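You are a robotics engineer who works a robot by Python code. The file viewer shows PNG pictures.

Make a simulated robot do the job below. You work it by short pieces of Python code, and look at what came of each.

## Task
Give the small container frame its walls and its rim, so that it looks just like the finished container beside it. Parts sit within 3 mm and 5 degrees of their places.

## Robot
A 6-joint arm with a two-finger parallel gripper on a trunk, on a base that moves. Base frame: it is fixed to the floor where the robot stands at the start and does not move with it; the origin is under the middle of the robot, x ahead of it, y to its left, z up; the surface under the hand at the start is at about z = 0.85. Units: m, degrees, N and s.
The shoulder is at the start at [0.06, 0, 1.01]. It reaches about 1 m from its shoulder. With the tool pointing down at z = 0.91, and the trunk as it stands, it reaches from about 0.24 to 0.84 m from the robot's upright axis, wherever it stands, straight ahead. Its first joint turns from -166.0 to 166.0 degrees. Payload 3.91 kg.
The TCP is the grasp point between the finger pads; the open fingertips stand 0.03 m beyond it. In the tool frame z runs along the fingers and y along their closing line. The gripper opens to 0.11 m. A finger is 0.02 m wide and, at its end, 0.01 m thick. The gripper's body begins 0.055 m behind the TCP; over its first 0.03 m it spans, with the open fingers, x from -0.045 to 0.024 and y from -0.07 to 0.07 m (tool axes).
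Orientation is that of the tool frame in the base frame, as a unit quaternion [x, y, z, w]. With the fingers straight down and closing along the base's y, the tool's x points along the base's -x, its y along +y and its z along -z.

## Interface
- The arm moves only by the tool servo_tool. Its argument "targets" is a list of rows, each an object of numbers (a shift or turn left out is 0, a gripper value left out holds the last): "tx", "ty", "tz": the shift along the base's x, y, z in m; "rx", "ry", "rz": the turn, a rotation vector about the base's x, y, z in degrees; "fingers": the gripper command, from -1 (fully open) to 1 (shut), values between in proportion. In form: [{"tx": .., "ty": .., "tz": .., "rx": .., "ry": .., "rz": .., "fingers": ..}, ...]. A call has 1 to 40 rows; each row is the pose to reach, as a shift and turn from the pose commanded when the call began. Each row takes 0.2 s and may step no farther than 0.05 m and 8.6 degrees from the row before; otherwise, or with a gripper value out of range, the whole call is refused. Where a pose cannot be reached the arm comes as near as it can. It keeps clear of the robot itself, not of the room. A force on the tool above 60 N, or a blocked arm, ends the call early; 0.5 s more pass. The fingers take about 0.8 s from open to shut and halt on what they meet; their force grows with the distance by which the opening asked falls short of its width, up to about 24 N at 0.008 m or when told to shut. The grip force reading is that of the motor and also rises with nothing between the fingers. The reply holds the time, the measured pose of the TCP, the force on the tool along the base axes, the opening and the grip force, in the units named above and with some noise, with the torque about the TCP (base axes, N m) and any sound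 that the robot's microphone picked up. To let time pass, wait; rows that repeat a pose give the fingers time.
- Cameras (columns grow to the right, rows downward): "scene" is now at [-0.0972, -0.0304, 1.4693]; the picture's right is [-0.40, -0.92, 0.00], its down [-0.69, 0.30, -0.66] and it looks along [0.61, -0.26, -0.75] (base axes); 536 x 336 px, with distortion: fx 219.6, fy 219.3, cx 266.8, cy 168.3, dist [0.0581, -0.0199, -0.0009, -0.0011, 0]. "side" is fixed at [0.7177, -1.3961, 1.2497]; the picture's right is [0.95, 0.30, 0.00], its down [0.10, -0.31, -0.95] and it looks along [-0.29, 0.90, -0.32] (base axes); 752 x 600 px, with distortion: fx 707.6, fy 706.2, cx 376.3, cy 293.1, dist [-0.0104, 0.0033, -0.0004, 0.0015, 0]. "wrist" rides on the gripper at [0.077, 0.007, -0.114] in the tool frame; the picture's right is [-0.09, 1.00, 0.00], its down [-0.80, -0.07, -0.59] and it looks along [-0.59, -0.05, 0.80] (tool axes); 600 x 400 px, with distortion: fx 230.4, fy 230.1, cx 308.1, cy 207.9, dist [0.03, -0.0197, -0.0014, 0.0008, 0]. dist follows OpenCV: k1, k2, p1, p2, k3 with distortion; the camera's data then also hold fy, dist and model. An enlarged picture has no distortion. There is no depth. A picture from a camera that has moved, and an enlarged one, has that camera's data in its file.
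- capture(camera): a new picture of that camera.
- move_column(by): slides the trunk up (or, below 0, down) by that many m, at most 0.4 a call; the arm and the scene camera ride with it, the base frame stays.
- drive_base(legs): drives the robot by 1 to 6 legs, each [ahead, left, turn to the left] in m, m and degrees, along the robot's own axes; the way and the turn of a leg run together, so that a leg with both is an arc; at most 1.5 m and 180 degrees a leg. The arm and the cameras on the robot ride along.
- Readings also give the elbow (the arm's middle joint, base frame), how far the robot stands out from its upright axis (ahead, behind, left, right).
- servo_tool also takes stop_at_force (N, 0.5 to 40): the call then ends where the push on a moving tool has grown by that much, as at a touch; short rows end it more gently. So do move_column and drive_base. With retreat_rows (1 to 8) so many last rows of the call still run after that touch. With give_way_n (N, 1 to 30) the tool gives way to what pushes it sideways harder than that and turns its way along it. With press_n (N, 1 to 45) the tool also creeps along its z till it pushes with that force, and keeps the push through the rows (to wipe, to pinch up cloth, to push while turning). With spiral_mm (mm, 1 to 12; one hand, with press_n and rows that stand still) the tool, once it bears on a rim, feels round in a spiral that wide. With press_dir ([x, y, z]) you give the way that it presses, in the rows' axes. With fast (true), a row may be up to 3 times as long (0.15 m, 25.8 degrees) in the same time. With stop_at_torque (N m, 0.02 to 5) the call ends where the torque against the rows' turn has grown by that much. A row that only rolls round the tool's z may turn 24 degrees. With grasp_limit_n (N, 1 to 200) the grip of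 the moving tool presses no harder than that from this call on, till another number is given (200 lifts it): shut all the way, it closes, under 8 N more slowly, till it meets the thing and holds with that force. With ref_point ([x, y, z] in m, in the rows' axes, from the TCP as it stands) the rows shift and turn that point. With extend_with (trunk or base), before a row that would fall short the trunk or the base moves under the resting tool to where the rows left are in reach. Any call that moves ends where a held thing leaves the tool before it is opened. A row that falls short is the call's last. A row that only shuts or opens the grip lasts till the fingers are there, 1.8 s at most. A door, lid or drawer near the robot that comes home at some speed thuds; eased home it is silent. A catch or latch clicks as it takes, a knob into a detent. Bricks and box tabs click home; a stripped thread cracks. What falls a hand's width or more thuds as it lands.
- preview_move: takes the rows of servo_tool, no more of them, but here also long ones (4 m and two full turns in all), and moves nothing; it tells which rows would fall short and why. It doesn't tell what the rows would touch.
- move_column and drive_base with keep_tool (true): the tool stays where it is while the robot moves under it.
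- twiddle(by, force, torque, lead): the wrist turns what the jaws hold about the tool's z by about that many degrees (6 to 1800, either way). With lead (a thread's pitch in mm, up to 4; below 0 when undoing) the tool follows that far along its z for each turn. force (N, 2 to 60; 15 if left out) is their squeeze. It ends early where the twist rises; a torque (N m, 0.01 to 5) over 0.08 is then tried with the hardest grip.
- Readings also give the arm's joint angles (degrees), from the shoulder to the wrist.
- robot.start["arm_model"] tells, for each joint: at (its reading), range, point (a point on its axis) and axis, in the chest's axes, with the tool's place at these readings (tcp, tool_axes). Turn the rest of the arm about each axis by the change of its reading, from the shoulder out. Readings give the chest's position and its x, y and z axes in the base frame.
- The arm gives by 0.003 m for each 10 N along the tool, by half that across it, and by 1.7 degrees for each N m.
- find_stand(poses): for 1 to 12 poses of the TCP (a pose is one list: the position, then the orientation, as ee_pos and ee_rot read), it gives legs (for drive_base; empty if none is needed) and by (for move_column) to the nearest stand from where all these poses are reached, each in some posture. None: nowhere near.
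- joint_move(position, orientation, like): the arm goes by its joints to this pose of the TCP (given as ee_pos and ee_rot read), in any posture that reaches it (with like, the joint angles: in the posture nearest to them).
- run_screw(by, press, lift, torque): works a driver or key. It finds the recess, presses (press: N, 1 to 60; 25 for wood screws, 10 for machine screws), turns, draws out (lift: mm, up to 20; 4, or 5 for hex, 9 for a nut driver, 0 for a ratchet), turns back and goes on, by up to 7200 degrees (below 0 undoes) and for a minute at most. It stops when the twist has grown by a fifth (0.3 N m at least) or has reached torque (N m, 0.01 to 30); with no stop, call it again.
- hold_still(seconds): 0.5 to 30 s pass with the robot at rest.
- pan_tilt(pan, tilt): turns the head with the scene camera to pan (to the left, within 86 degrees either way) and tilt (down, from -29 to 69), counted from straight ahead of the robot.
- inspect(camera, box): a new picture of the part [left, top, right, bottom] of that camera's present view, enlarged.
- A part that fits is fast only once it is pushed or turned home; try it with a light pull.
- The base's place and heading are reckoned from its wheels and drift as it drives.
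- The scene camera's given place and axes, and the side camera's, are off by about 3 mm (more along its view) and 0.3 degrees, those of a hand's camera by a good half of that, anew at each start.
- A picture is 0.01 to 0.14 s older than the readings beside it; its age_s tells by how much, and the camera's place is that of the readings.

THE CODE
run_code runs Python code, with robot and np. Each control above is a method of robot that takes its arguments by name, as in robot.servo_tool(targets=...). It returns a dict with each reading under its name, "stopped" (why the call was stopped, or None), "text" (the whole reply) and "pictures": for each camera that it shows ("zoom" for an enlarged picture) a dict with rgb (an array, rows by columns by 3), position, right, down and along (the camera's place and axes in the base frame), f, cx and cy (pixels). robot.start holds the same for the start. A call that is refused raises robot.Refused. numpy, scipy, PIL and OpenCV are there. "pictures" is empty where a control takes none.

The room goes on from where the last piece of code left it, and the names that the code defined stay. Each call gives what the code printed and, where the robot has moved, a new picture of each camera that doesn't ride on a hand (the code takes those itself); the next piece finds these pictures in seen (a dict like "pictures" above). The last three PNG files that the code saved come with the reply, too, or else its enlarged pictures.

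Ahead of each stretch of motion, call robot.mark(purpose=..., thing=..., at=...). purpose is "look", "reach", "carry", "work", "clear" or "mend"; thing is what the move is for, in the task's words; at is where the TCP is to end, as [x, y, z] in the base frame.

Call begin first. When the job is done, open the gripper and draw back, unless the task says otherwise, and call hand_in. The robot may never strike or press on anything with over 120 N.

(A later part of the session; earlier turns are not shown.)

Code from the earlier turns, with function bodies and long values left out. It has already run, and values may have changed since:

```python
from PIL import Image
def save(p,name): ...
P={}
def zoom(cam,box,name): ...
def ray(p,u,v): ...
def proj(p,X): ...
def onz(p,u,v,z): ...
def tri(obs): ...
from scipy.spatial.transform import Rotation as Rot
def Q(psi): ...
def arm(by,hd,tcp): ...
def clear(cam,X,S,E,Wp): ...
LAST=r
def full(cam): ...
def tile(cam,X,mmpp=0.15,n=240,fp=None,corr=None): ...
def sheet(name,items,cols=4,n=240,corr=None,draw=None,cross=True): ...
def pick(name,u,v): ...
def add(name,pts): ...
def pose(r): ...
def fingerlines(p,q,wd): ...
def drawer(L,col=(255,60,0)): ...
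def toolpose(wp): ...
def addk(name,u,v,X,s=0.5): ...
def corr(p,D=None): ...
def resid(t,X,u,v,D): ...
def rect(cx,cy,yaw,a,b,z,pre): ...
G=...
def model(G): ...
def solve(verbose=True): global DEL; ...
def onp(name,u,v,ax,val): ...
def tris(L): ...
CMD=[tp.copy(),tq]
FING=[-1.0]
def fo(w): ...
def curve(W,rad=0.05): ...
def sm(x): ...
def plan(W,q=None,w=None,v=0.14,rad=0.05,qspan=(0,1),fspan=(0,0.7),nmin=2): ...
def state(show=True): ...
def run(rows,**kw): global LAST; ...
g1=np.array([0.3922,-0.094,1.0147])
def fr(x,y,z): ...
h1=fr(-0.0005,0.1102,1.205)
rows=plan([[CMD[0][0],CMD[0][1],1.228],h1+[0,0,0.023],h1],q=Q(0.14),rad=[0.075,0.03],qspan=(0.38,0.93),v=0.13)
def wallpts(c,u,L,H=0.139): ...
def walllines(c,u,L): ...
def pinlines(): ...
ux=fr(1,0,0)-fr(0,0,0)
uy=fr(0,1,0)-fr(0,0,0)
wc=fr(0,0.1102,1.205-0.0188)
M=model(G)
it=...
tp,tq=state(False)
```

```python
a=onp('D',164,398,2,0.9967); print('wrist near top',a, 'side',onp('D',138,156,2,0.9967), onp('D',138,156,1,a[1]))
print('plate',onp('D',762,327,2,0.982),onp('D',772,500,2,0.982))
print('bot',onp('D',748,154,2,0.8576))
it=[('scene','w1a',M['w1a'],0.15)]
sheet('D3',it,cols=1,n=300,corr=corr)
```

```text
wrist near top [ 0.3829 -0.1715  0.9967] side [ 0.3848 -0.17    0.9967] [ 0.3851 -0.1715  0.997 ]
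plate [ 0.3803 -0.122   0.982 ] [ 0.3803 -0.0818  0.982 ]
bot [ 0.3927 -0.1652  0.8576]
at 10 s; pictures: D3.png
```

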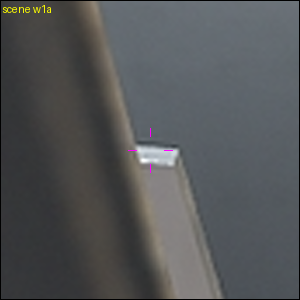

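```python
CMD[0]=np.array([0.3911,-0.0961,1.1622])
g1=np.array([0.3912,-0.134,0.9787])
rows=plan([g1+[0,0,0.10],g1],q=Q(90.15),w=0.04,rad=0.05,fspan=(0,0.1),v=0.1)
robot.mark(purpose='mend',thing='first end wall',at=g1.tolist())
r=run(rows)
tp,tq=state(False)
save(full('wrist'),'w.png')
it=[('side','tips',tp+[0,0,0],0.3),('wrist','tips',tp+[0,0,-0.015],0.2)]
sheet('D',it,cols=2,n=400,corr=corr,draw=drawer(fingerlines(tp,tq,r['grip_width']+0.0018)),cross=False)
```

```text
n 10 stopped None t 12.4 pos [0.39, -0.1325, 0.9788] F [-0.4, -0.1, -0.3] M [-0.01, -0.02, 0.01] w 0.0402 ff 0.2 j [-4.8, 19.2, 0.0, 106.0, 0.0, 54.6, -56.0] {}
tool [ 0.3896 -0.1338  0.9797] err mm [-1.6  0.2  1. ] rot err [ 0.1  -0.21  0.17]
at 12 s; pictures: scene, side, w.png, D.png
```

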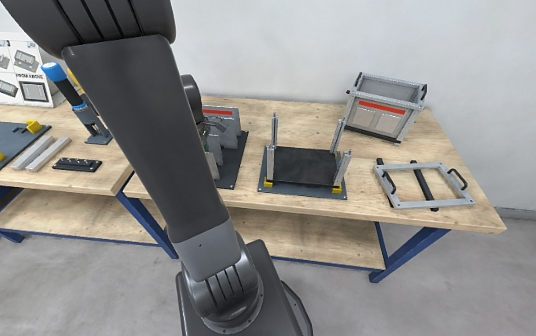

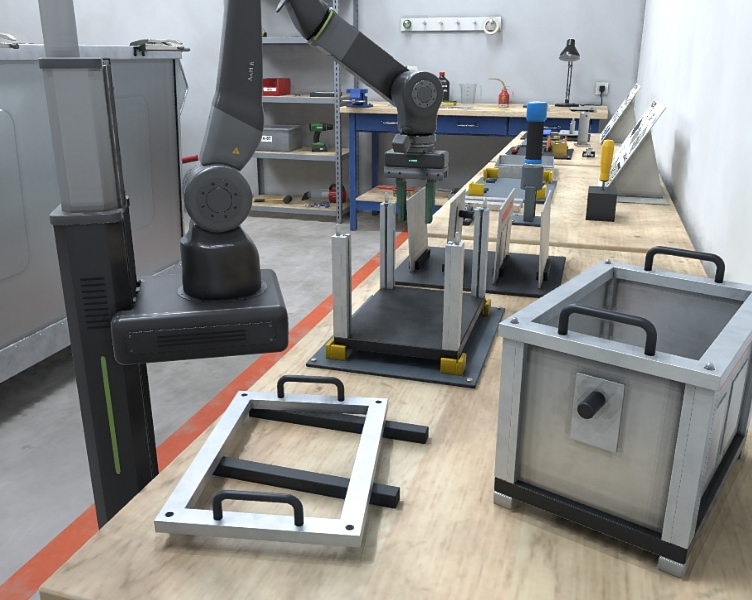

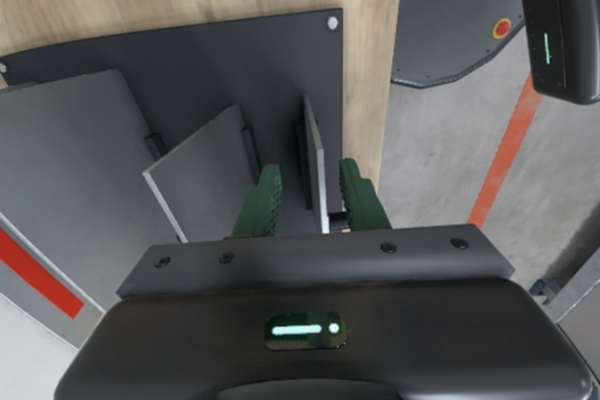

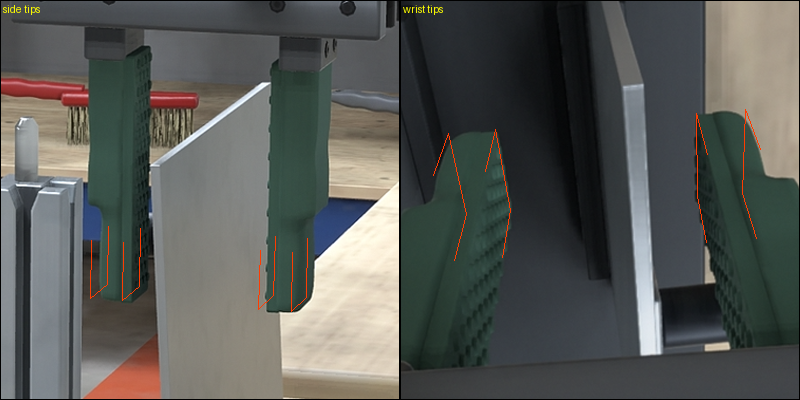

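```python
robot.mark(purpose='mend',thing='first end wall',at=(g1+[0,0,0.012]).tolist())
r=run([dict(fingers=1.0)])
wa=full('wrist')
def handzoom():
    return robot.inspect(camera='wrist',box=[260,100,360,240])['pictures']['zoom']['rgb']
z0=handzoom()
r=run([dict(tz=0.005),dict(tz=0.012),dict(tz=0.012),dict(tz=0.012)])
z1=handzoom()
import time
r=robot.hold_still(seconds=1.0); print(r['text'])
z2=handzoom()
Image.fromarray(np.hstack([z[:,150:450] for z in (z0,z1,z2)])).save('z.png')
it=[('side','w1a',[0.392,-0.170,0.9967+0.012],0.15),('side','w1b',[0.392,-0.027,0.9967+0.012],0.15),('side','w1bot',[0.392,-0.167,0.8576+0.012],0.15)]
sheet('D',it,cols=3,n=300,corr=corr)
```

```text
n 1 stopped None t 13.7 pos [0.39, -0.1321, 0.9783] F [0.9, 0.3, 0.0] M [-0.04, -0.14, -0.02] w 0.0028 ff 24.0 j [-4.9, 19.2, 0.0, 106.2, -0.2, 54.3, -55.7] {'mean force': [0.74, 0.12, 0.24]}
tool [ 0.3897 -0.133   0.9786] err mm [-1.5  1.  -0.1] rot err [ 0.17 -0.24 -0.11]
n 4 stopped None t 14.6 pos [0.3892, -0.1343, 0.992] F [1.2, -0.2, -2.6] M [-0.1, -0.1, -0.07] w 0.0028 ff 23.6 j [-4.9, 17.8, 0.0, 105.2, -0.3, 56.8, -55.7] {'mean force': [1.13, 0.39, -2.48]}
tool [ 0.3905 -0.1327  0.9927] err mm [-0.7  1.3  2. ] rot err [-0.07 -0.29  0.03]
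time_s: 15.6
ee_pos: [0.3892, -0.1344, 0.9919]
ee_rot: [-0.707, 0.707, -0.002, 0.0]
wrist_force: [0.1, 0.0, -2.7]
mean force: [1.14, 0.04, -1.88]
moment: [-0.08, -0.1, -0.06]
grip_width: 0.0028
finger_force: 24.0
joint angles: [-4.8, 17.8, 0.0, 105.2, -0.3, 56.8, -55.7]
elbow: [0.1236, -0.2342, 1.4336]
trunk travel left (down, up): [-0.425, 0.115]
robot x, y, heading: [0.0039, -0.3087, 29.4]
stands out: [0.485, 0.28, 0.28, 0.28]
chest position: [0.0027, -0.3102, 1.0094]
chest axes: [[0.8716, 0.4903, -0.0007], [-0.4903, 0.8716, 0.0001], [0.0007, 0.0003, 1.0]]
head pan, tilt: [-23.3, 48.4]
at 16 s; pictures: scene, side, z.png, D.png
```

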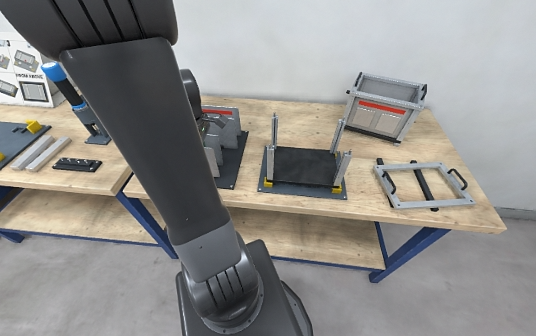

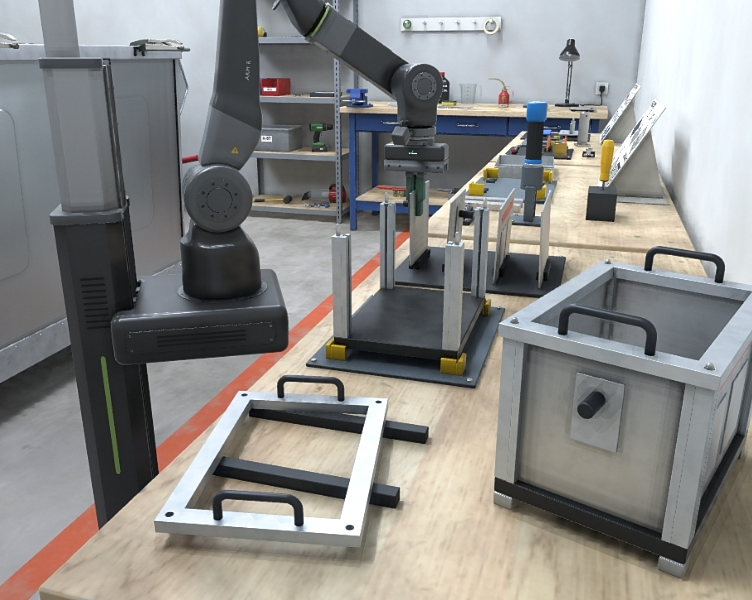

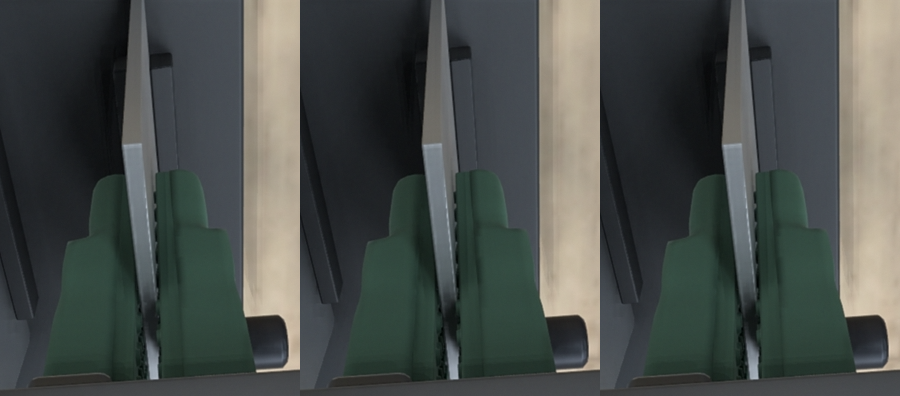

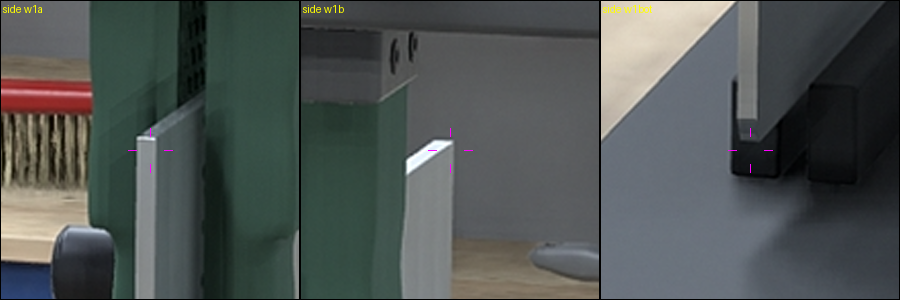

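```python
def run(rows,**kw):
    global LAST
    r=robot.servo_tool(targets=rows,**kw); LAST=r; l=rows[-1]
    if r['stopped']:
        p,q=state(False); CMD[0],CMD[1]=(p+np.array(r['ee_pos']))/2,q
    else:
        CMD[0]=CMD[0]+[l.get('tx',0),l.get('ty',0),l.get('tz',0)]; CMD[1]=Rot.from_rotvec([l.get('rx',0),l.get('ry',0),l.get('rz',0)],degrees=True)*CMD[1]
    FING[0]=l.get('fingers',FING[0])
    print('n',len(rows),'stopped',r['stopped'],'t',r['time_s'],'pos',r['ee_pos'],'F',r['wrist_force'],'M',r['moment'],'w',r['grip_width'],'ff',r['finger_force'],'j',r['joint angles'],{k:r[k] for k in r if 'heard' in k or 'mean' in k},[x for x in r['text'].split('\n') if 'heard' in x])
    state(); return r
h1=fr(-0.0358,0.1102,1.168)
rows=plan([[CMD[0][0]+0.001,CMD[0][1],1.195],h1+[0,0,0.027],h1],q=Q(0.14),rad=[0.07,0.03],qspan=(0.4,0.9),v=0.11)
print(robot.preview_move(targets=rows)['text'])
robot.mark(purpose='carry',thing='first end wall',at=fr(-0.035,0.1102,1.0075).tolist())
r=run(rows)
save(full('wrist'),'w.png')
wc=fr(0,0.1102,1.187)
it=[(c,k,fr(s*0.073,0.1102,1.04),0.14) for c in ['side','scene'] for k,s in (('-',-1),('+',1))]+[('wrist','-',fr(-0.073,0.1102,1.04),0.14),('side','top-',wc-ux*0.071,0.14),('side','top+',wc+ux*0.071,0.14),('scene','top-',wc-ux*0.071,0.14),('wrist','top-',wc-ux*0.071,0.14)]
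sheet('H',it,cols=3,n=320,corr=corr,draw=drawer(walllines(wc,ux,0.143)+pinlines()),cross=False)
```

```text
every row is in reach
n 36 stopped None t 23.3 pos [0.4365, -0.3435, 1.1679] F [0.3, 0.1, -3.6] M [-0.03, 0.05, 0.0] w 0.0028 ff 24.1 j [28.9, 9.8, 0.0, 83.3, -0.2, 86.9, 0.4] {} []
tool [ 0.4364 -0.3461  1.1676] err mm [-1.2 -2.3 -0.4] rot err [-0.19 -0.08 -0.11]
at 23 s; pictures: scene, side, w.png, H.png
```

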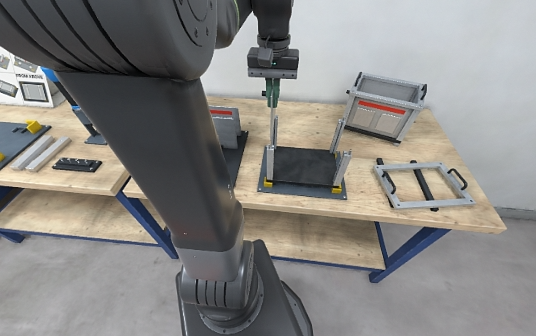

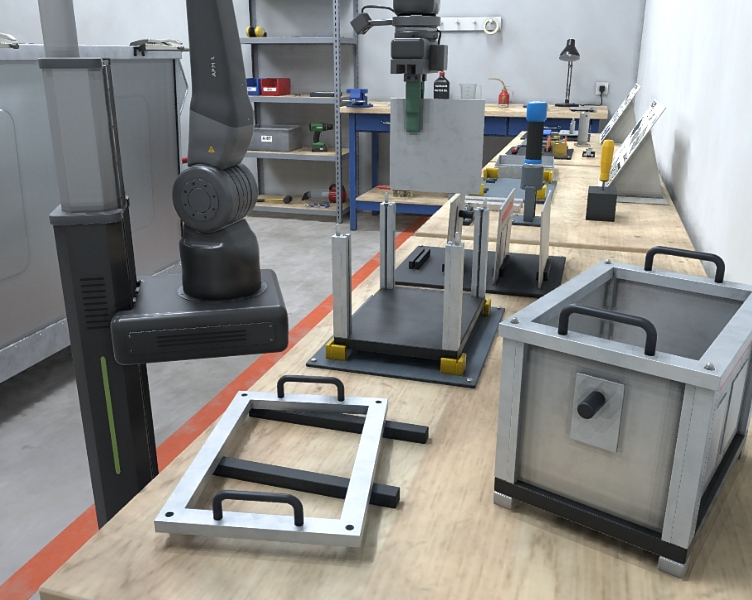

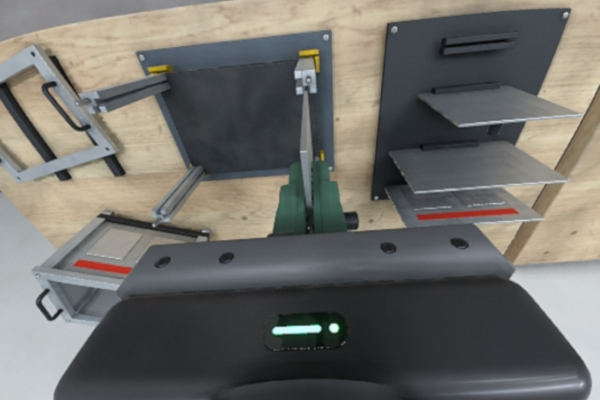

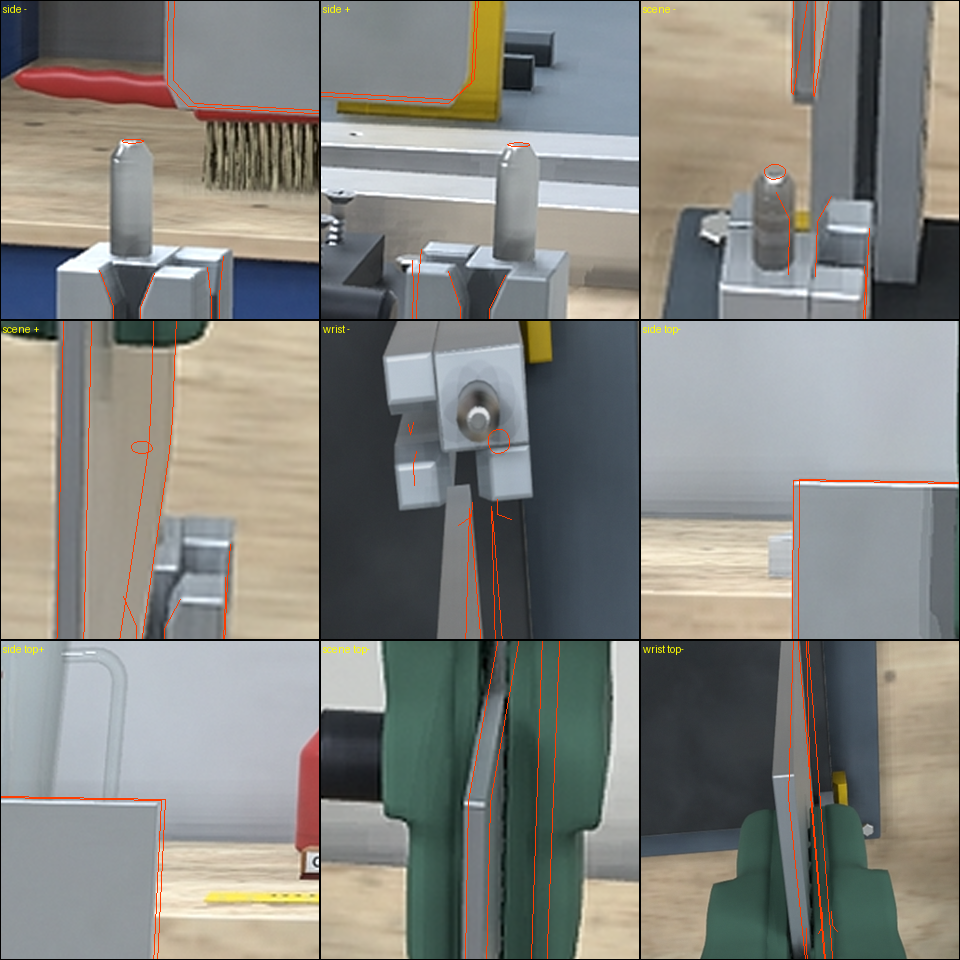

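```python
def down(dz,f=8,dx=0,dy=0):
    n=int(np.ceil(dz/0.02)); rows=[dict(tx=dx*min(1,(i+1)),ty=dy*min(1,(i+1)),tz=-dz*(i+1)/n) for i in range(n)]
    return run(rows,stop_at_force=f)
robot.mark(purpose='carry',thing='first end wall',at=(CMD[0]-[0,0,0.1615]).tolist())
r=down(0.163,8,dx=0.0002)
wc=fr(0,0.1102,1.0255)
it=[('side',k,fr(s*0.068,0.1102,1.025),0.14) for k,s in (('-',-1),('+',1))]+[('scene','-',fr(-0.068,0.1102,1.025),0.14)]+[('side','b'+k,fr(s*0.06,0.1102,0.89),0.14) for k,s in (('-',-1),('+',1))]+[('wrist','-',fr(-0.073,0.1102,1.025),0.12)]
sheet('H',it,cols=3,n=320,corr=corr,draw=drawer(walllines(wc,ux,0.143)),cross=False)
```

```text
n 9 stopped None t 30.1 pos [0.4372, -0.3463, 1.0056] F [0.1, 2.0, -1.8] M [0.11, 0.11, -0.01] w 0.0028 ff 24.1 j [29.1, 19.0, 0.0, 100.6, -0.1, 60.3, 0.3] {} []
tool [ 0.4392 -0.3457  1.0068] err mm [ 1.4 -1.9  1.8] rot err [ 0.05 -0.13 -0.15]
at 30 s; pictures: scene, side, H.png
```

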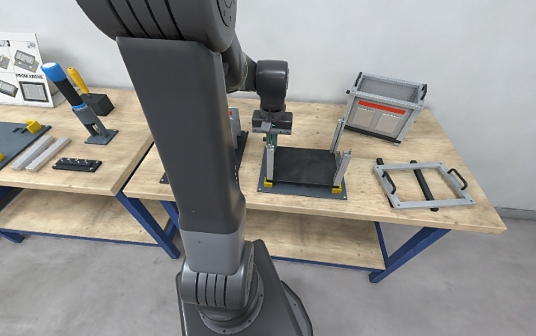

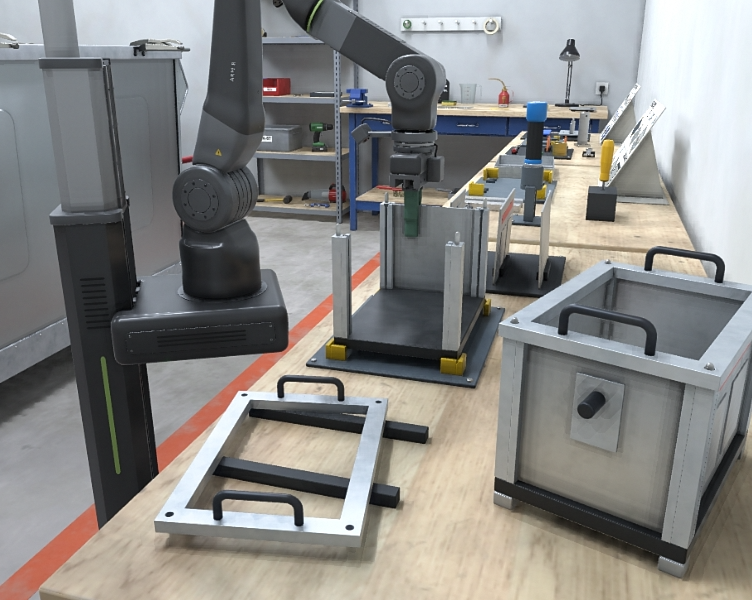

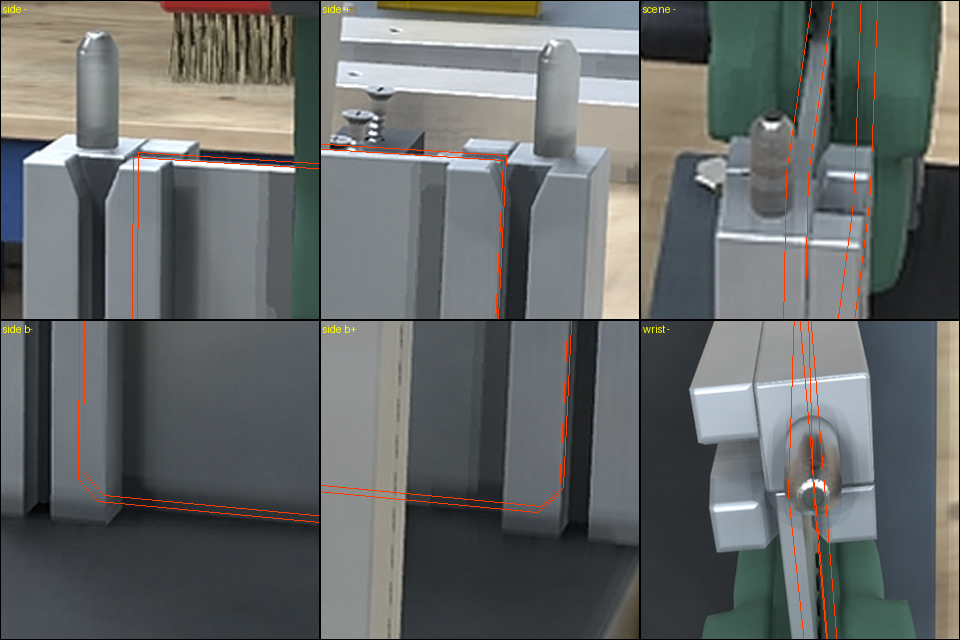

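```python
robot.mark(purpose='clear',thing='first end wall',at=(CMD[0]+[0,0,0.0]).tolist())
r=run([dict(fingers=fo(0.04))])
g2=np.array([0.4588,-0.129,0.9787])
rows=plan([[CMD[0][0],CMD[0][1],1.125],[g2[0],g2[1],1.115],g2],q=Q(90.15),rad=[0.05,0.06],qspan=(0.2,0.72),v=0.14)
robot.mark(purpose='reach',thing='second end wall',at=g2.tolist())
r=run(rows)
tp,tq=state(False)
M=model(G)
it=[('side','pin-+',M['p-+']-[0,0,0.008],0.14),('side','pin++',M['p++']-[0,0,0.008],0.14),('side','tips',tp+[0,0,0.02],0.3),('wrist','tips',tp+[0,0,-0.015],0.2),('scene','pin-+',M['p-+']-[0,0,0.008],0.14),('scene','pin--',M['p--']-[0,0,0.008],0.14)]
sheet('D',it,cols=3,n=320,corr=corr,draw=drawer(fingerlines(tp,tq,r['grip_width']+0.0018)+pinlines()),cross=False)
```

```text
n 1 stopped None t 31.5 pos [0.4375, -0.3462, 1.0057] F [0.6, -0.1, 0.5] M [-0.02, -0.01, -0.02] w 0.0398 ff 0.1 j [29.1, 19.0, 0.0, 100.6, 0.0, 60.4, 0.3] {'mean force': [0.11, 0.46, 0.09]} []
tool [ 0.4395 -0.3456  1.0069] err mm [ 1.7 -1.8  1.9] rot err [ 0.07 -0.08 -0.16]
n 36 stopped None t 39.6 pos [0.458, -0.1295, 0.9799] F [0.0, 0.2, 0.5] M [0.05, 0.05, -0.01] w 0.0398 ff 0.1 j [0.0, 26.2, 0.0, 95.8, -0.2, 57.8, -60.5] {} []
tool [ 0.4588 -0.129   0.9787] err mm [-0.  0.  0.] rot err [ 0.01 -0.14 -0.07]
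at 40 s; pictures: scene, side, D.png
```

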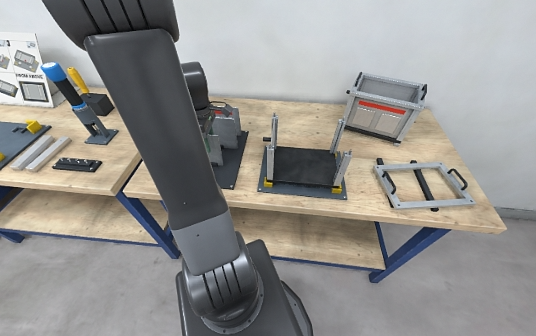

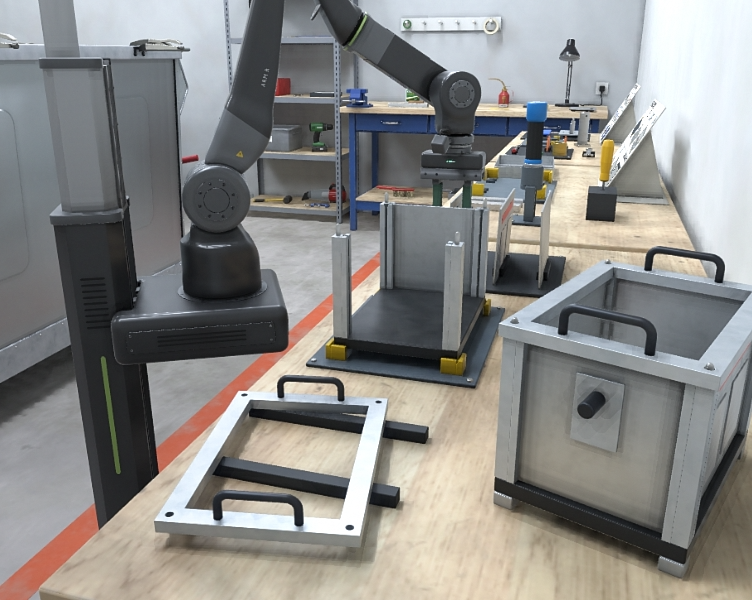

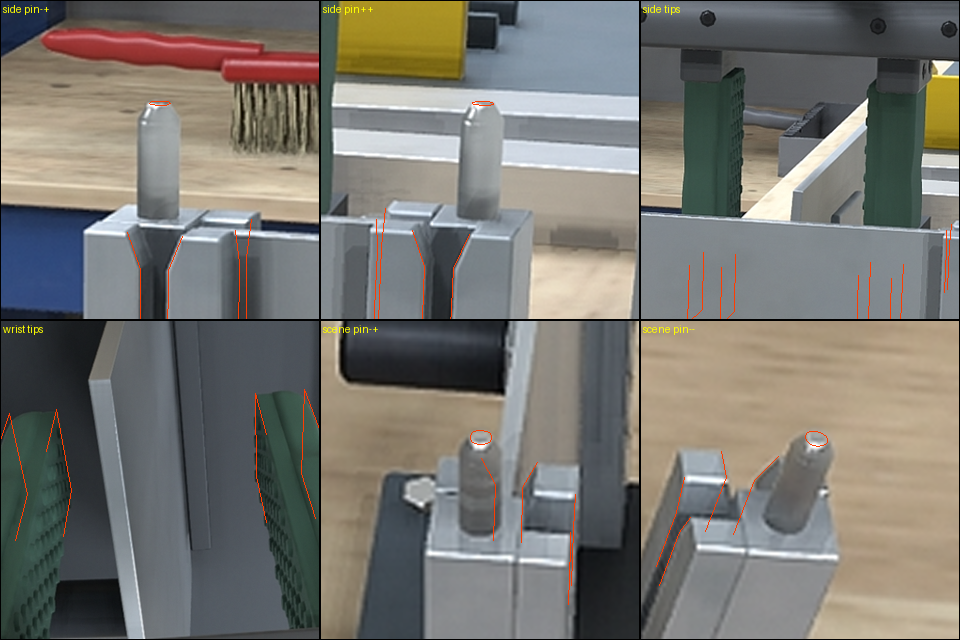

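```python
robot.mark(purpose='reach',thing='second end wall',at=g2.tolist())
r=run([dict(fingers=1.0)])
assert 0.002<r['grip_width']<0.0036 and abs(r['mean force'][0])<4
h2=fr(-0.0358,-0.1102,1.168)
rows=plan([[CMD[0][0],CMD[0][1],1.2],h2+[0,0,0.032],h2],q=Q(0.14),rad=[0.07,0.04],qspan=(0.34,0.85),v=0.13)
print(robot.preview_move(targets=rows)['text'])
robot.mark(purpose='carry',thing='second end wall',at=fr(-0.035,-0.1102,1.006).tolist())
r=run(rows)
wc=fr(0,-0.1102,1.187)
it=[(c,k,fr(s*0.073,-0.1102,1.04),0.14) for c in ['side','scene'] for k,s in (('-',-1),('+',1))]+[('wrist','-',fr(-0.073,-0.1102,1.04),0.14),('side','top-',wc-ux*0.071,0.14),('side','top+',wc+ux*0.071,0.14),('scene','top-',wc-ux*0.071,0.14),('scene','top+',wc+ux*0.071,0.14)]
sheet('H',it,cols=3,n=320,corr=corr,draw=drawer(walllines(wc,ux,0.143)+pinlines()),cross=False)
```

```text
n 1 stopped None t 40.4 pos [0.4577, -0.1309, 0.9791] F [-1.8, -0.6, 1.1] M [0.0, 0.23, 0.02] w 0.0027 ff 23.9 j [0.0, 26.2, 0.0, 95.7, 0.0, 58.2, -60.6] {'mean force': [-0.47, 0.24, 0.06]} []
tool [ 0.4573 -0.1302  0.9799] err mm [-1.5 -1.2  1.2] rot err [-0.04  0.12 -0.1 ]
every row is in reach
n 36 stopped None t 48.6 pos [0.4382, -0.5651, 1.1689] F [-0.2, -0.3, -2.2] M [0.0, 0.1, 0.01] w 0.0027 ff 23.7 j [57.8, 21.4, 0.0, 69.2, -0.1, 89.2, -28.8] {} []
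tool [ 0.4367 -0.5639  1.17  ] err mm [-1.3  0.4  2. ] rot err [-0.02 -0.05  0.22]
at 49 s; pictures: scene, side, H.png
```

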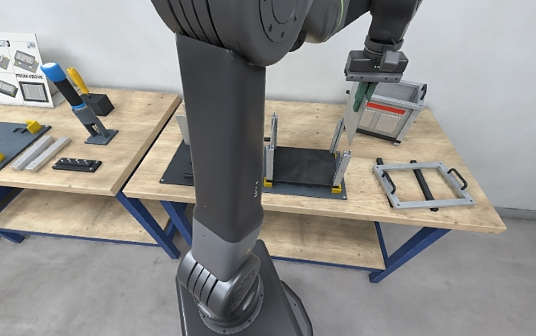

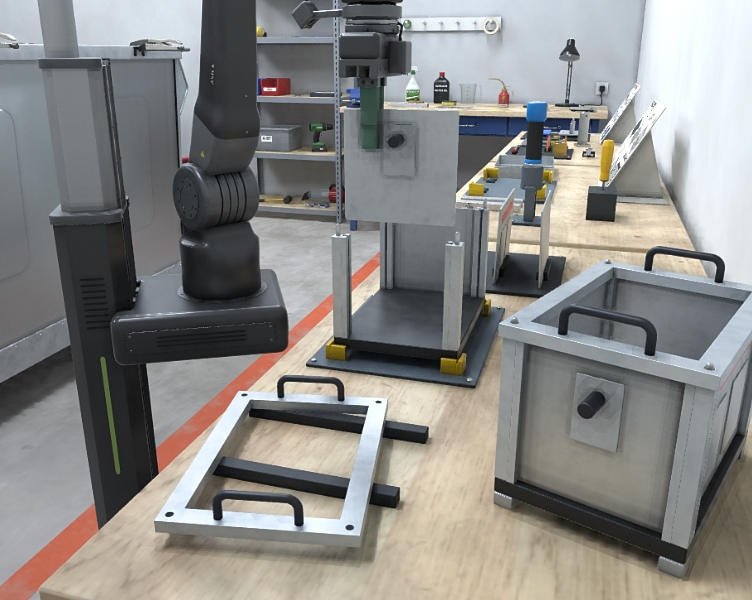

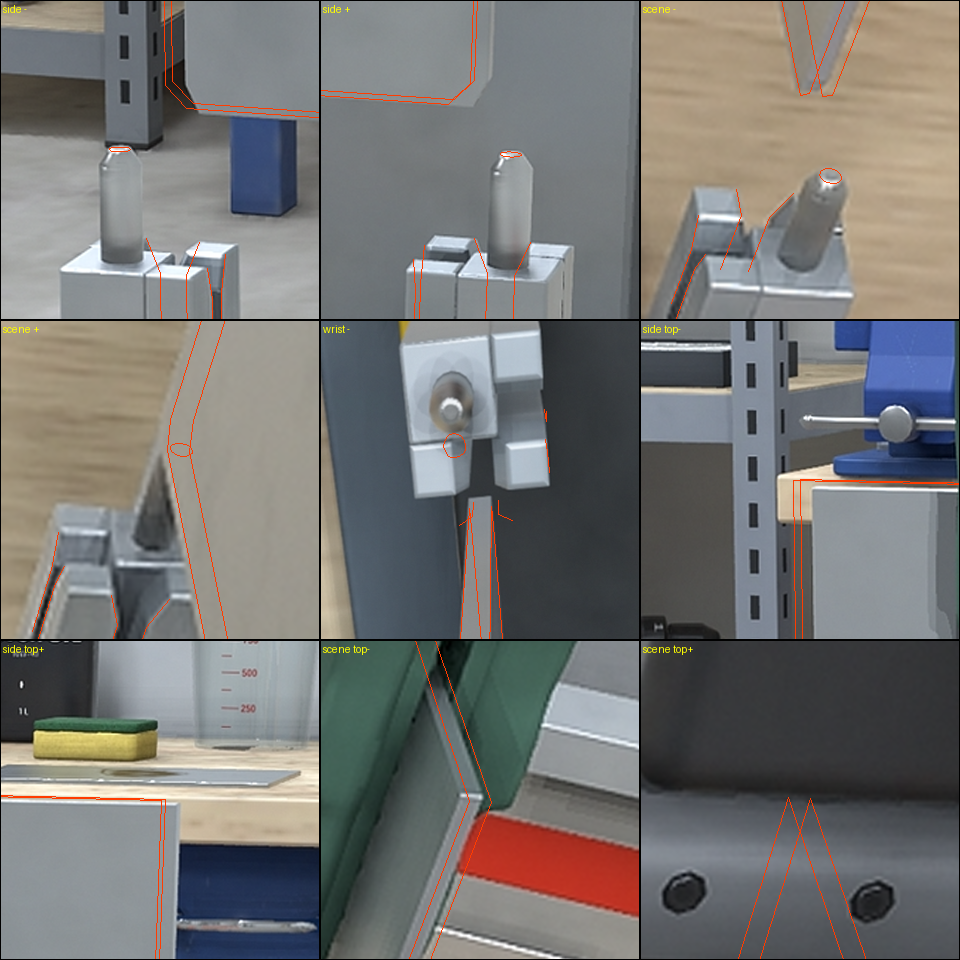

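```python
def down(dz,f=8,d=(0,0),rot=(0,0,0),first=0.004):
    n=int(np.ceil((dz-first)/0.02)); zs=np.r_[first,first+(dz-first)*np.arange(1,n+1)/n]
    rows=[dict(tx=float(d[0]),ty=float(d[1]),tz=-float(z),rx=float(rot[0]),ry=float(rot[1]),rz=float(rot[2])) for z in zs]
    return run(rows,stop_at_force=f)
robot.mark(purpose='carry',thing='second end wall',at=(CMD[0]+[-0.0026,0,-0.162]).tolist())
r=down(0.163,8,d=(-0.0026,-0.0003))
wc=fr(0,-0.1102,1.025)
it=[('side',k,fr(s*0.068,-0.1102,1.025),0.14) for k,s in (('-',-1),('+',1))]+[('scene','-',fr(-0.068,-0.1102,1.025),0.14)]+[('side','b'+k,fr(s*0.06,-0.1102,0.89),0.14) for k,s in (('-',-1),('+',1))]+[('wrist','-',fr(-0.073,-0.1102,1.025),0.12)]
sheet('H',it,cols=3,n=320,corr=corr,draw=drawer(walllines(wc,ux,0.143)),cross=False)
```

```text
n 9 stopped None t 55.5 pos [0.4343, -0.5654, 1.0084] F [1.7, 3.6, 1.1] M [-0.01, 0.19, -0.11] w 0.0027 ff 23.5 j [58.2, 28.9, 0.0, 86.1, 0.0, 65.0, -29.0] {} []
tool [ 0.4348 -0.5666  1.0087] err mm [-0.7 -2.1  3.7] rot err [-0.01  0.06  0.01]
at 56 s; pictures: scene, side, H.png
```

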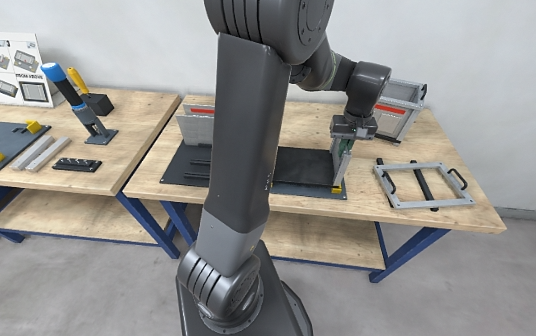

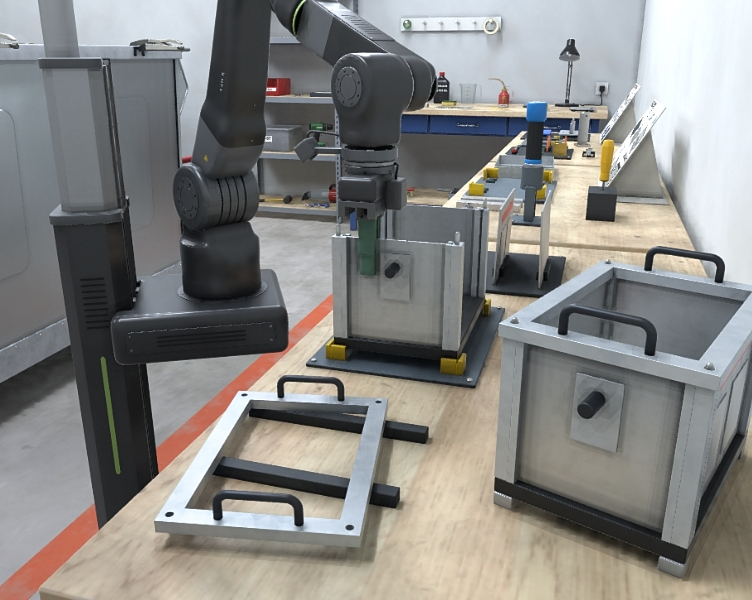

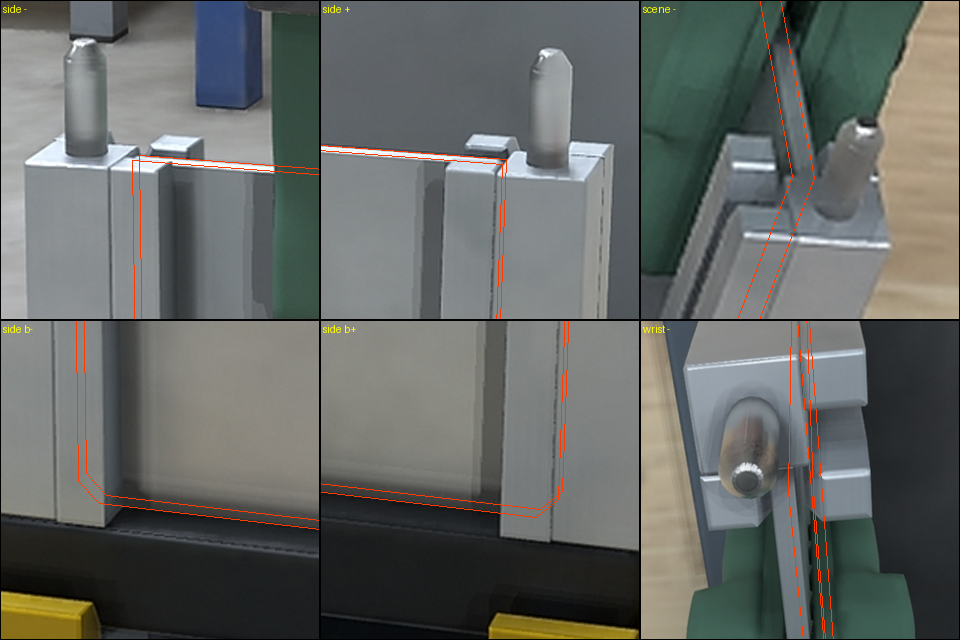

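```python
p=dict(zoom('scene',[345,70,430,145],'h_fin2'),cam='scene')
p=dict(zoom('scene',[172,95,232,155],'h_rack3'),cam='scene')
```

```text
h_fin2 4.48 times; it has an f, cx and cy of its own 984.2 -261.9 433.5 (332, 536, 3)
h_rack3 5.56 times; it has an f, cx and cy of its own 1221.8 624.6 404.8 (332, 536, 3)
at 56 s; pictures: h_fin2.png, h_rack3.png
```

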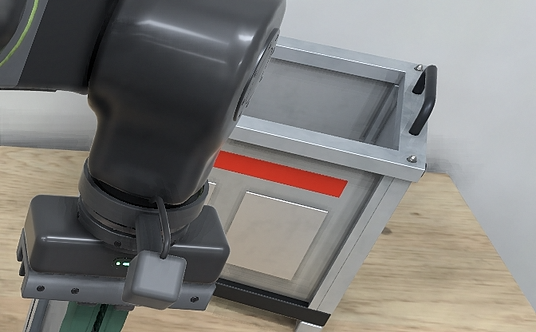

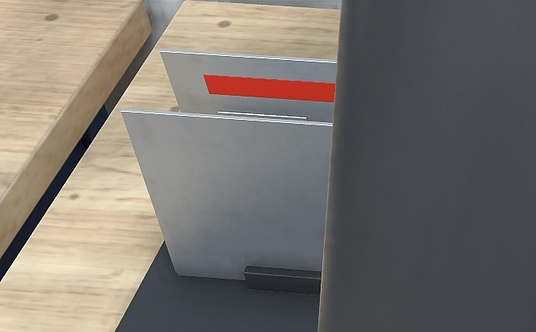

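```python
c=corr(p)
def on4(c,u,v,off=0):
    o,d=ray(c,u,v); n=np.array([1,0,0.039]); x0=np.array([0.6274-0.0015-off,0,0.9967]); return o+d*((x0-o)@n)/(d@n)
for uv in [(161,51),(204,75),(210,94)]: print(uv,on4(c,*uv))
for uv in [(218,112),(306,118)]: print(uv,on4(c,*uv,0.002))
c=corr(dict(P['s_rk2'],cam='side'))
def on3(c,u,v,off=0):
    o,d=ray(c,u,v); n=np.array([1,0.0028,-0.0367]); x0=np.array([0.5578+0.0015+off,-0.094,0.9967]); return o+d*((x0-o)@n)/(d@n)
for uv in [(287,182),(283,227),(340,97)]: print(uv,on3(c,*uv))
for uv in [(283,264),(307,226),(315,209),(337,174)]: print(uv,on3(c,*uv,0.002))
```

```text
(161, 51) [0.6259 0.0113 0.9968]
(204, 75) [ 0.6266 -0.0143  0.9793]
(210, 94) [ 0.6272 -0.0143  0.9633]
(218, 112) [ 0.6257 -0.0171  0.9495]
(306, 118) [ 0.6257 -0.0814  0.9497]
(287, 182) [ 0.5589 -0.1731  0.9796]
(283, 227) [ 0.5583 -0.172   0.9634]
(340, 97) [ 0.5584 -0.0133  0.9795]
(283, 264) [ 0.5599 -0.1791  0.9519]
(307, 226) [ 0.5596 -0.1101  0.95  ]
(315, 209) [ 0.5596 -0.087   0.9513]
(337, 174) [ 0.5593 -0.015   0.9495]
at 56 s; pictures: none, as the robot has not moved
```

```python
robot.mark(purpose='clear',thing='second end wall',at=CMD[0].tolist())
r=run([dict(fingers=fo(0.04))])
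g3=np.array([0.5535,-0.0937,0.9822])
rows=plan([[CMD[0][0],CMD[0][1],1.125],[g3[0],g3[1],1.12],g3],q=Q(90.15),rad=[0.05,0.07],qspan=(0.16,0.75),v=0.17)
robot.mark(purpose='reach',thing='first long wall',at=g3.tolist())
r=run(rows)
tp,tq=state(False)
save(full('wrist'),'w.png')
it=[('side','tips',tp+[0,0,0.0],0.3),('wrist','tips',tp+[0,0,-0.015],0.2),('side','pin+-',M['p+-']-[0,0,0.008],0.14)]
sheet('D',it,cols=3,n=320,corr=corr,draw=drawer(fingerlines(tp,tq,r['grip_width']+0.0018)+pinlines()),cross=False)
```

```text
n 1 stopped None t 57.1 pos [0.4345, -0.5644, 1.0083] F [-0.4, -0.8, 0.2] M [0.0, 0.03, 0.01] w 0.0399 ff 0.1 j [58.1, 28.7, 0.0, 86.2, 0.0, 65.1, -28.9] {'mean force': [1.05, -0.54, -0.31]} []
tool [ 0.4342 -0.5664  1.0092] err mm [-1.2 -1.8  4.2] rot err [ 0.04  0.09 -0.03]
n 32 stopped None t 64.7 pos [0.5536, -0.0925, 0.9829] F [0.2, -0.2, -0.2] M [-0.02, 0.0, 0.01] w 0.0399 ff 0.1 j [1.7, 37.1, 0.0, 77.3, -0.1, 65.5, -62.2] {} []
tool [ 0.5543 -0.0937  0.9826] err mm [0.8 0.  0.4] rot err [-0.09 -0.02 -0.23]
at 65 s; pictures: scene, side, w.png, D.png
```

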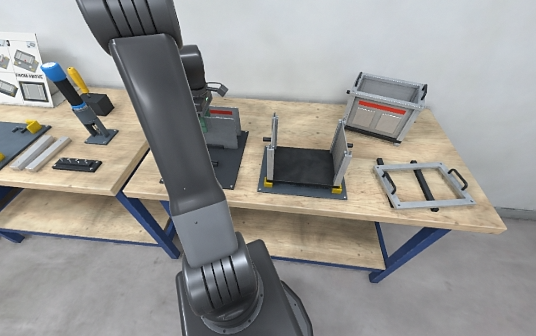

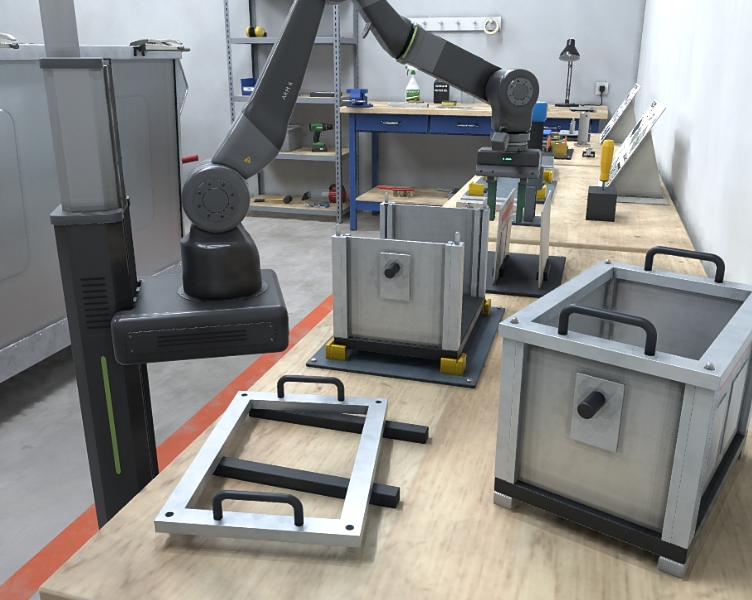

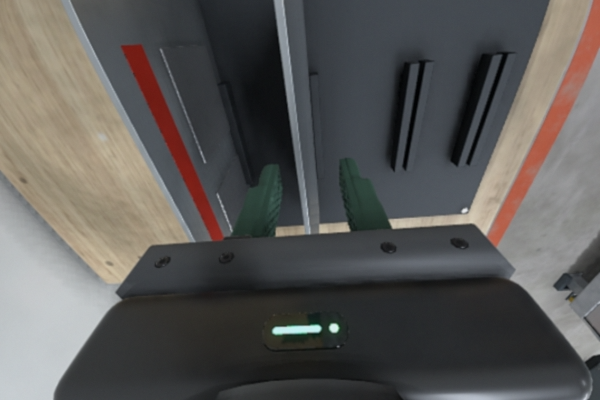

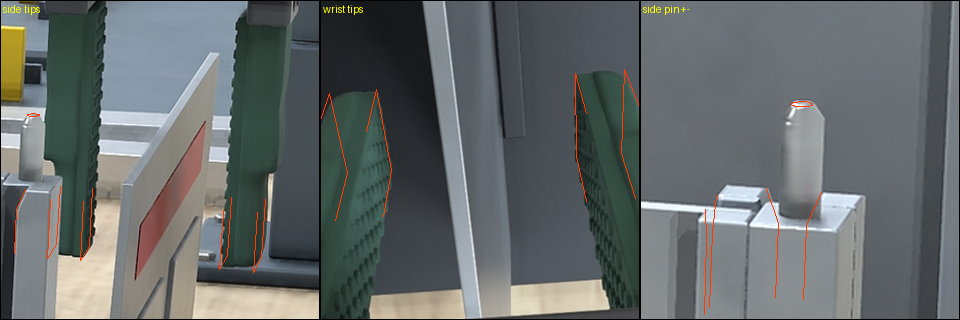

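```python
robot.mark(purpose='reach',thing='first long wall',at=g3.tolist())
r=run([dict(fingers=1.0)])
assert 0.002<r['grip_width']<0.0042 and abs(r['mean force'][0])<4
h3=fr(0.0748,0,1.173)
rows=plan([[CMD[0][0],CMD[0][1],1.2],h3+[0,0,0.027],h3],q=Q(90.14),rad=[0.07,0.03],v=0.12)
print(robot.preview_move(targets=rows)['text'])
robot.mark(purpose='carry',thing='first long wall',at=fr(0.0748,0,1.011).tolist())
r=run(rows)
def longsheet(sx):
    wc=fr(sx*0.0748,0,1.187)
    it=[(c,k,fr(sx*0.0748,s*0.108,1.04),0.14) for c in ['side','scene'] for k,s in (('-',-1),('+',1))]+[('wrist','-',fr(sx*0.0748,-0.1,1.04),0.14),('side','top-',wc-uy*0.106,0.14),('side','top+',wc+uy*0.106,0.14),('scene','top-',wc-uy*0.106,0.14),('scene','top+',wc+uy*0.106,0.14)]
    sheet('H',it,cols=3,n=320,corr=corr,draw=drawer(walllines(wc,uy,0.213)+pinlines()),cross=False)
longsheet(1)
```

```text
n 1 stopped None t 65.4 pos [0.5521, -0.0939, 0.9832] F [-2.2, -0.7, 1.4] M [-0.04, 0.29, 0.03] w 0.0031 ff 23.7 j [1.7, 37.2, 0.0, 77.1, 0.1, 65.9, -62.3] {'mean force': [-0.73, -0.12, 0.31]} []
tool [ 0.5523 -0.0939  0.9838] err mm [-1.2 -0.2  1.6] rot err [ 0.02  0.3  -0.13]
every row is in reach
n 24 stopped None t 71.3 pos [0.5486, -0.4543, 1.1749] F [-0.1, 0.4, -2.8] M [-0.01, -0.02, -0.02] w 0.0028 ff 24.0 j [41.5, 27.6, 0.0, 59.8, 0.0, 92.5, -102.1] {} []
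tool [ 0.5479 -0.4544  1.1748] err mm [-0.5 -0.6  1.8] rot err [ 0.04  0.01 -0.2 ]
at 71 s; pictures: scene, side, H.png
```

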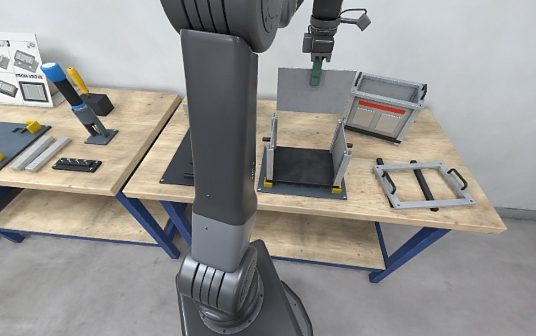

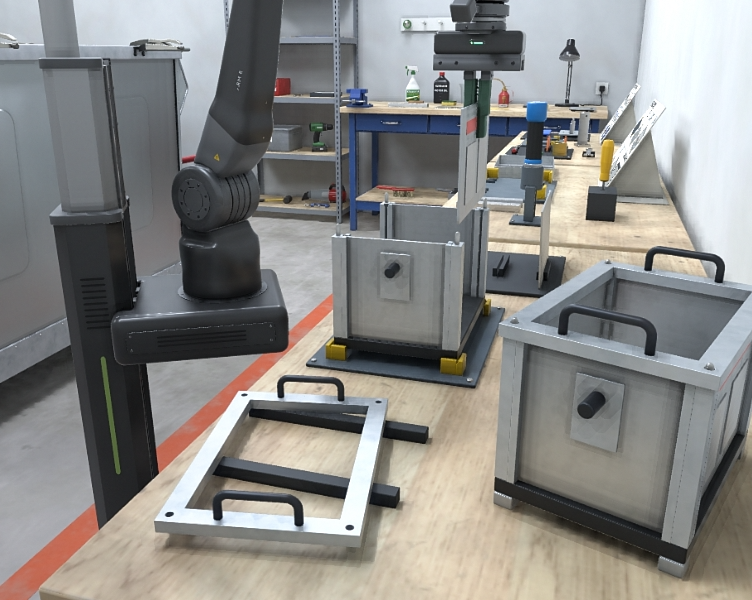

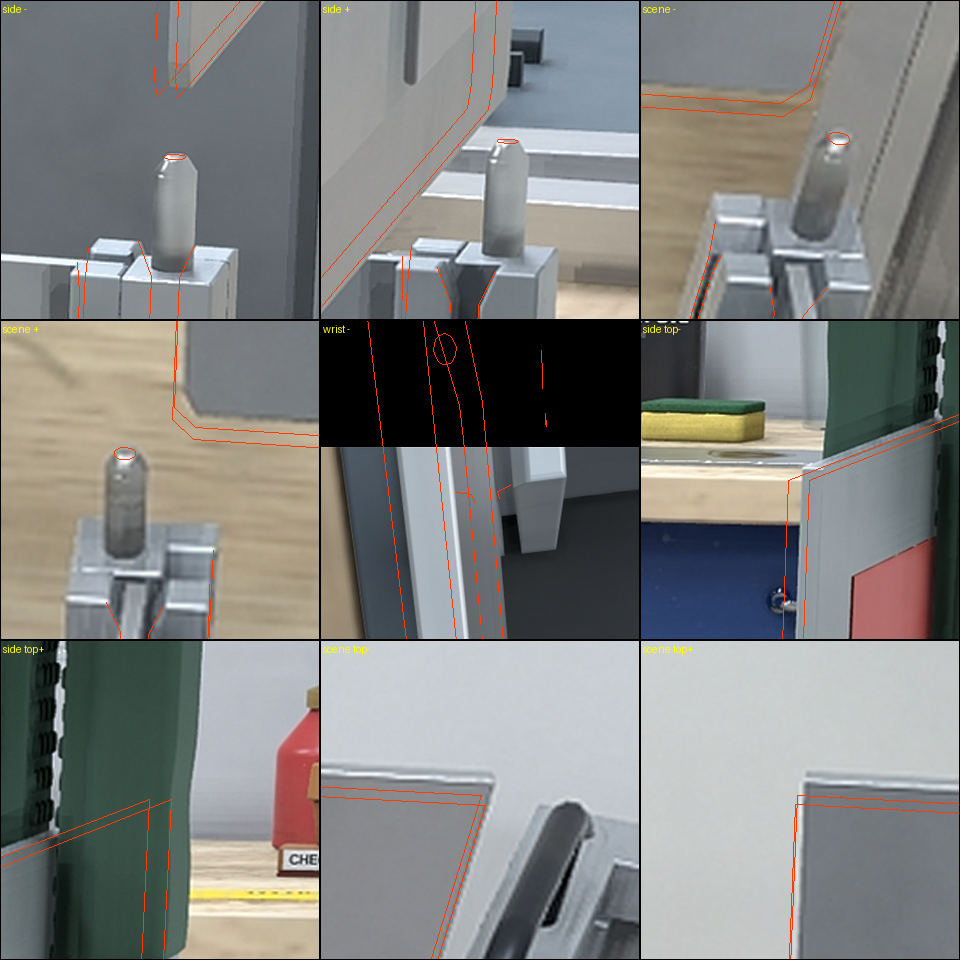

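```python
wc=fr(0.0748,0,1.187)
X,e=tris([('H',813,469),('H',494,779)]); d1=X-(wc-uy*0.1065); print(d1*1000,e)
X2=onp('H',806,777,0,X[0]-0.0005); d2=X2-(wc+uy*0.1065); print(d2*1000)
Xb=onp('H',179,87,1,X[1]+0.003); d3=Xb-(wc-uy*0.1035-[0,0,0.139]); print(d3*1000)
dx=-(d3[0]+d1[0])/2; dy=-(d1[1]+d2[1])/2; print(dx,dy)
assert abs(dx+0.0021)<0.0007 and abs(dy-0.0011)<0.0008
robot.mark(purpose='carry',thing='first long wall',at=(CMD[0]+[dx,dy,-0.163]).tolist())
r=down(0.1642,9,d=(dx,dy))
def seatsheet(sx):
    wc=fr(sx*0.0748,0,1.025)
    it=[(c,k,fr(sx*0.0748,s*0.103,1.025),0.14) for c in ['side','scene'] for k,s in (('-',-1),('+',1))]+[('side','b-',fr(sx*0.0748,-0.08,0.89),0.14),('scene','b',fr(sx*0.0748,-0.08,0.89),0.14)]
    sheet('H',it,cols=3,n=320,corr=corr,draw=drawer(walllines(wc,uy,0.213)),cross=False)
seatsheet(1)
```

```text
[ 2.1239 -1.1586  1.8382] [0.2, 0.2]
[ 2.1365 -1.055   2.2528]
[ 1.6448 -1.1586  1.8498]
-0.0018843619392908129 0.0011068337972280073
n 10 stopped None t 78.2 pos [0.5458, -0.4528, 1.0108] F [0.3, -0.5, -0.4] M [-0.29, -0.04, 0.02] w 0.0028 ff 24.1 j [41.4, 33.8, 0.0, 77.8, 0.0, 68.2, -102.0] {} []
tool [ 0.5464 -0.4535  1.0118] err mm [-0.1 -0.9  3. ] rot err [ 0.02 -0.09 -0.06]
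at 78 s; pictures: scene, side, H.png
```

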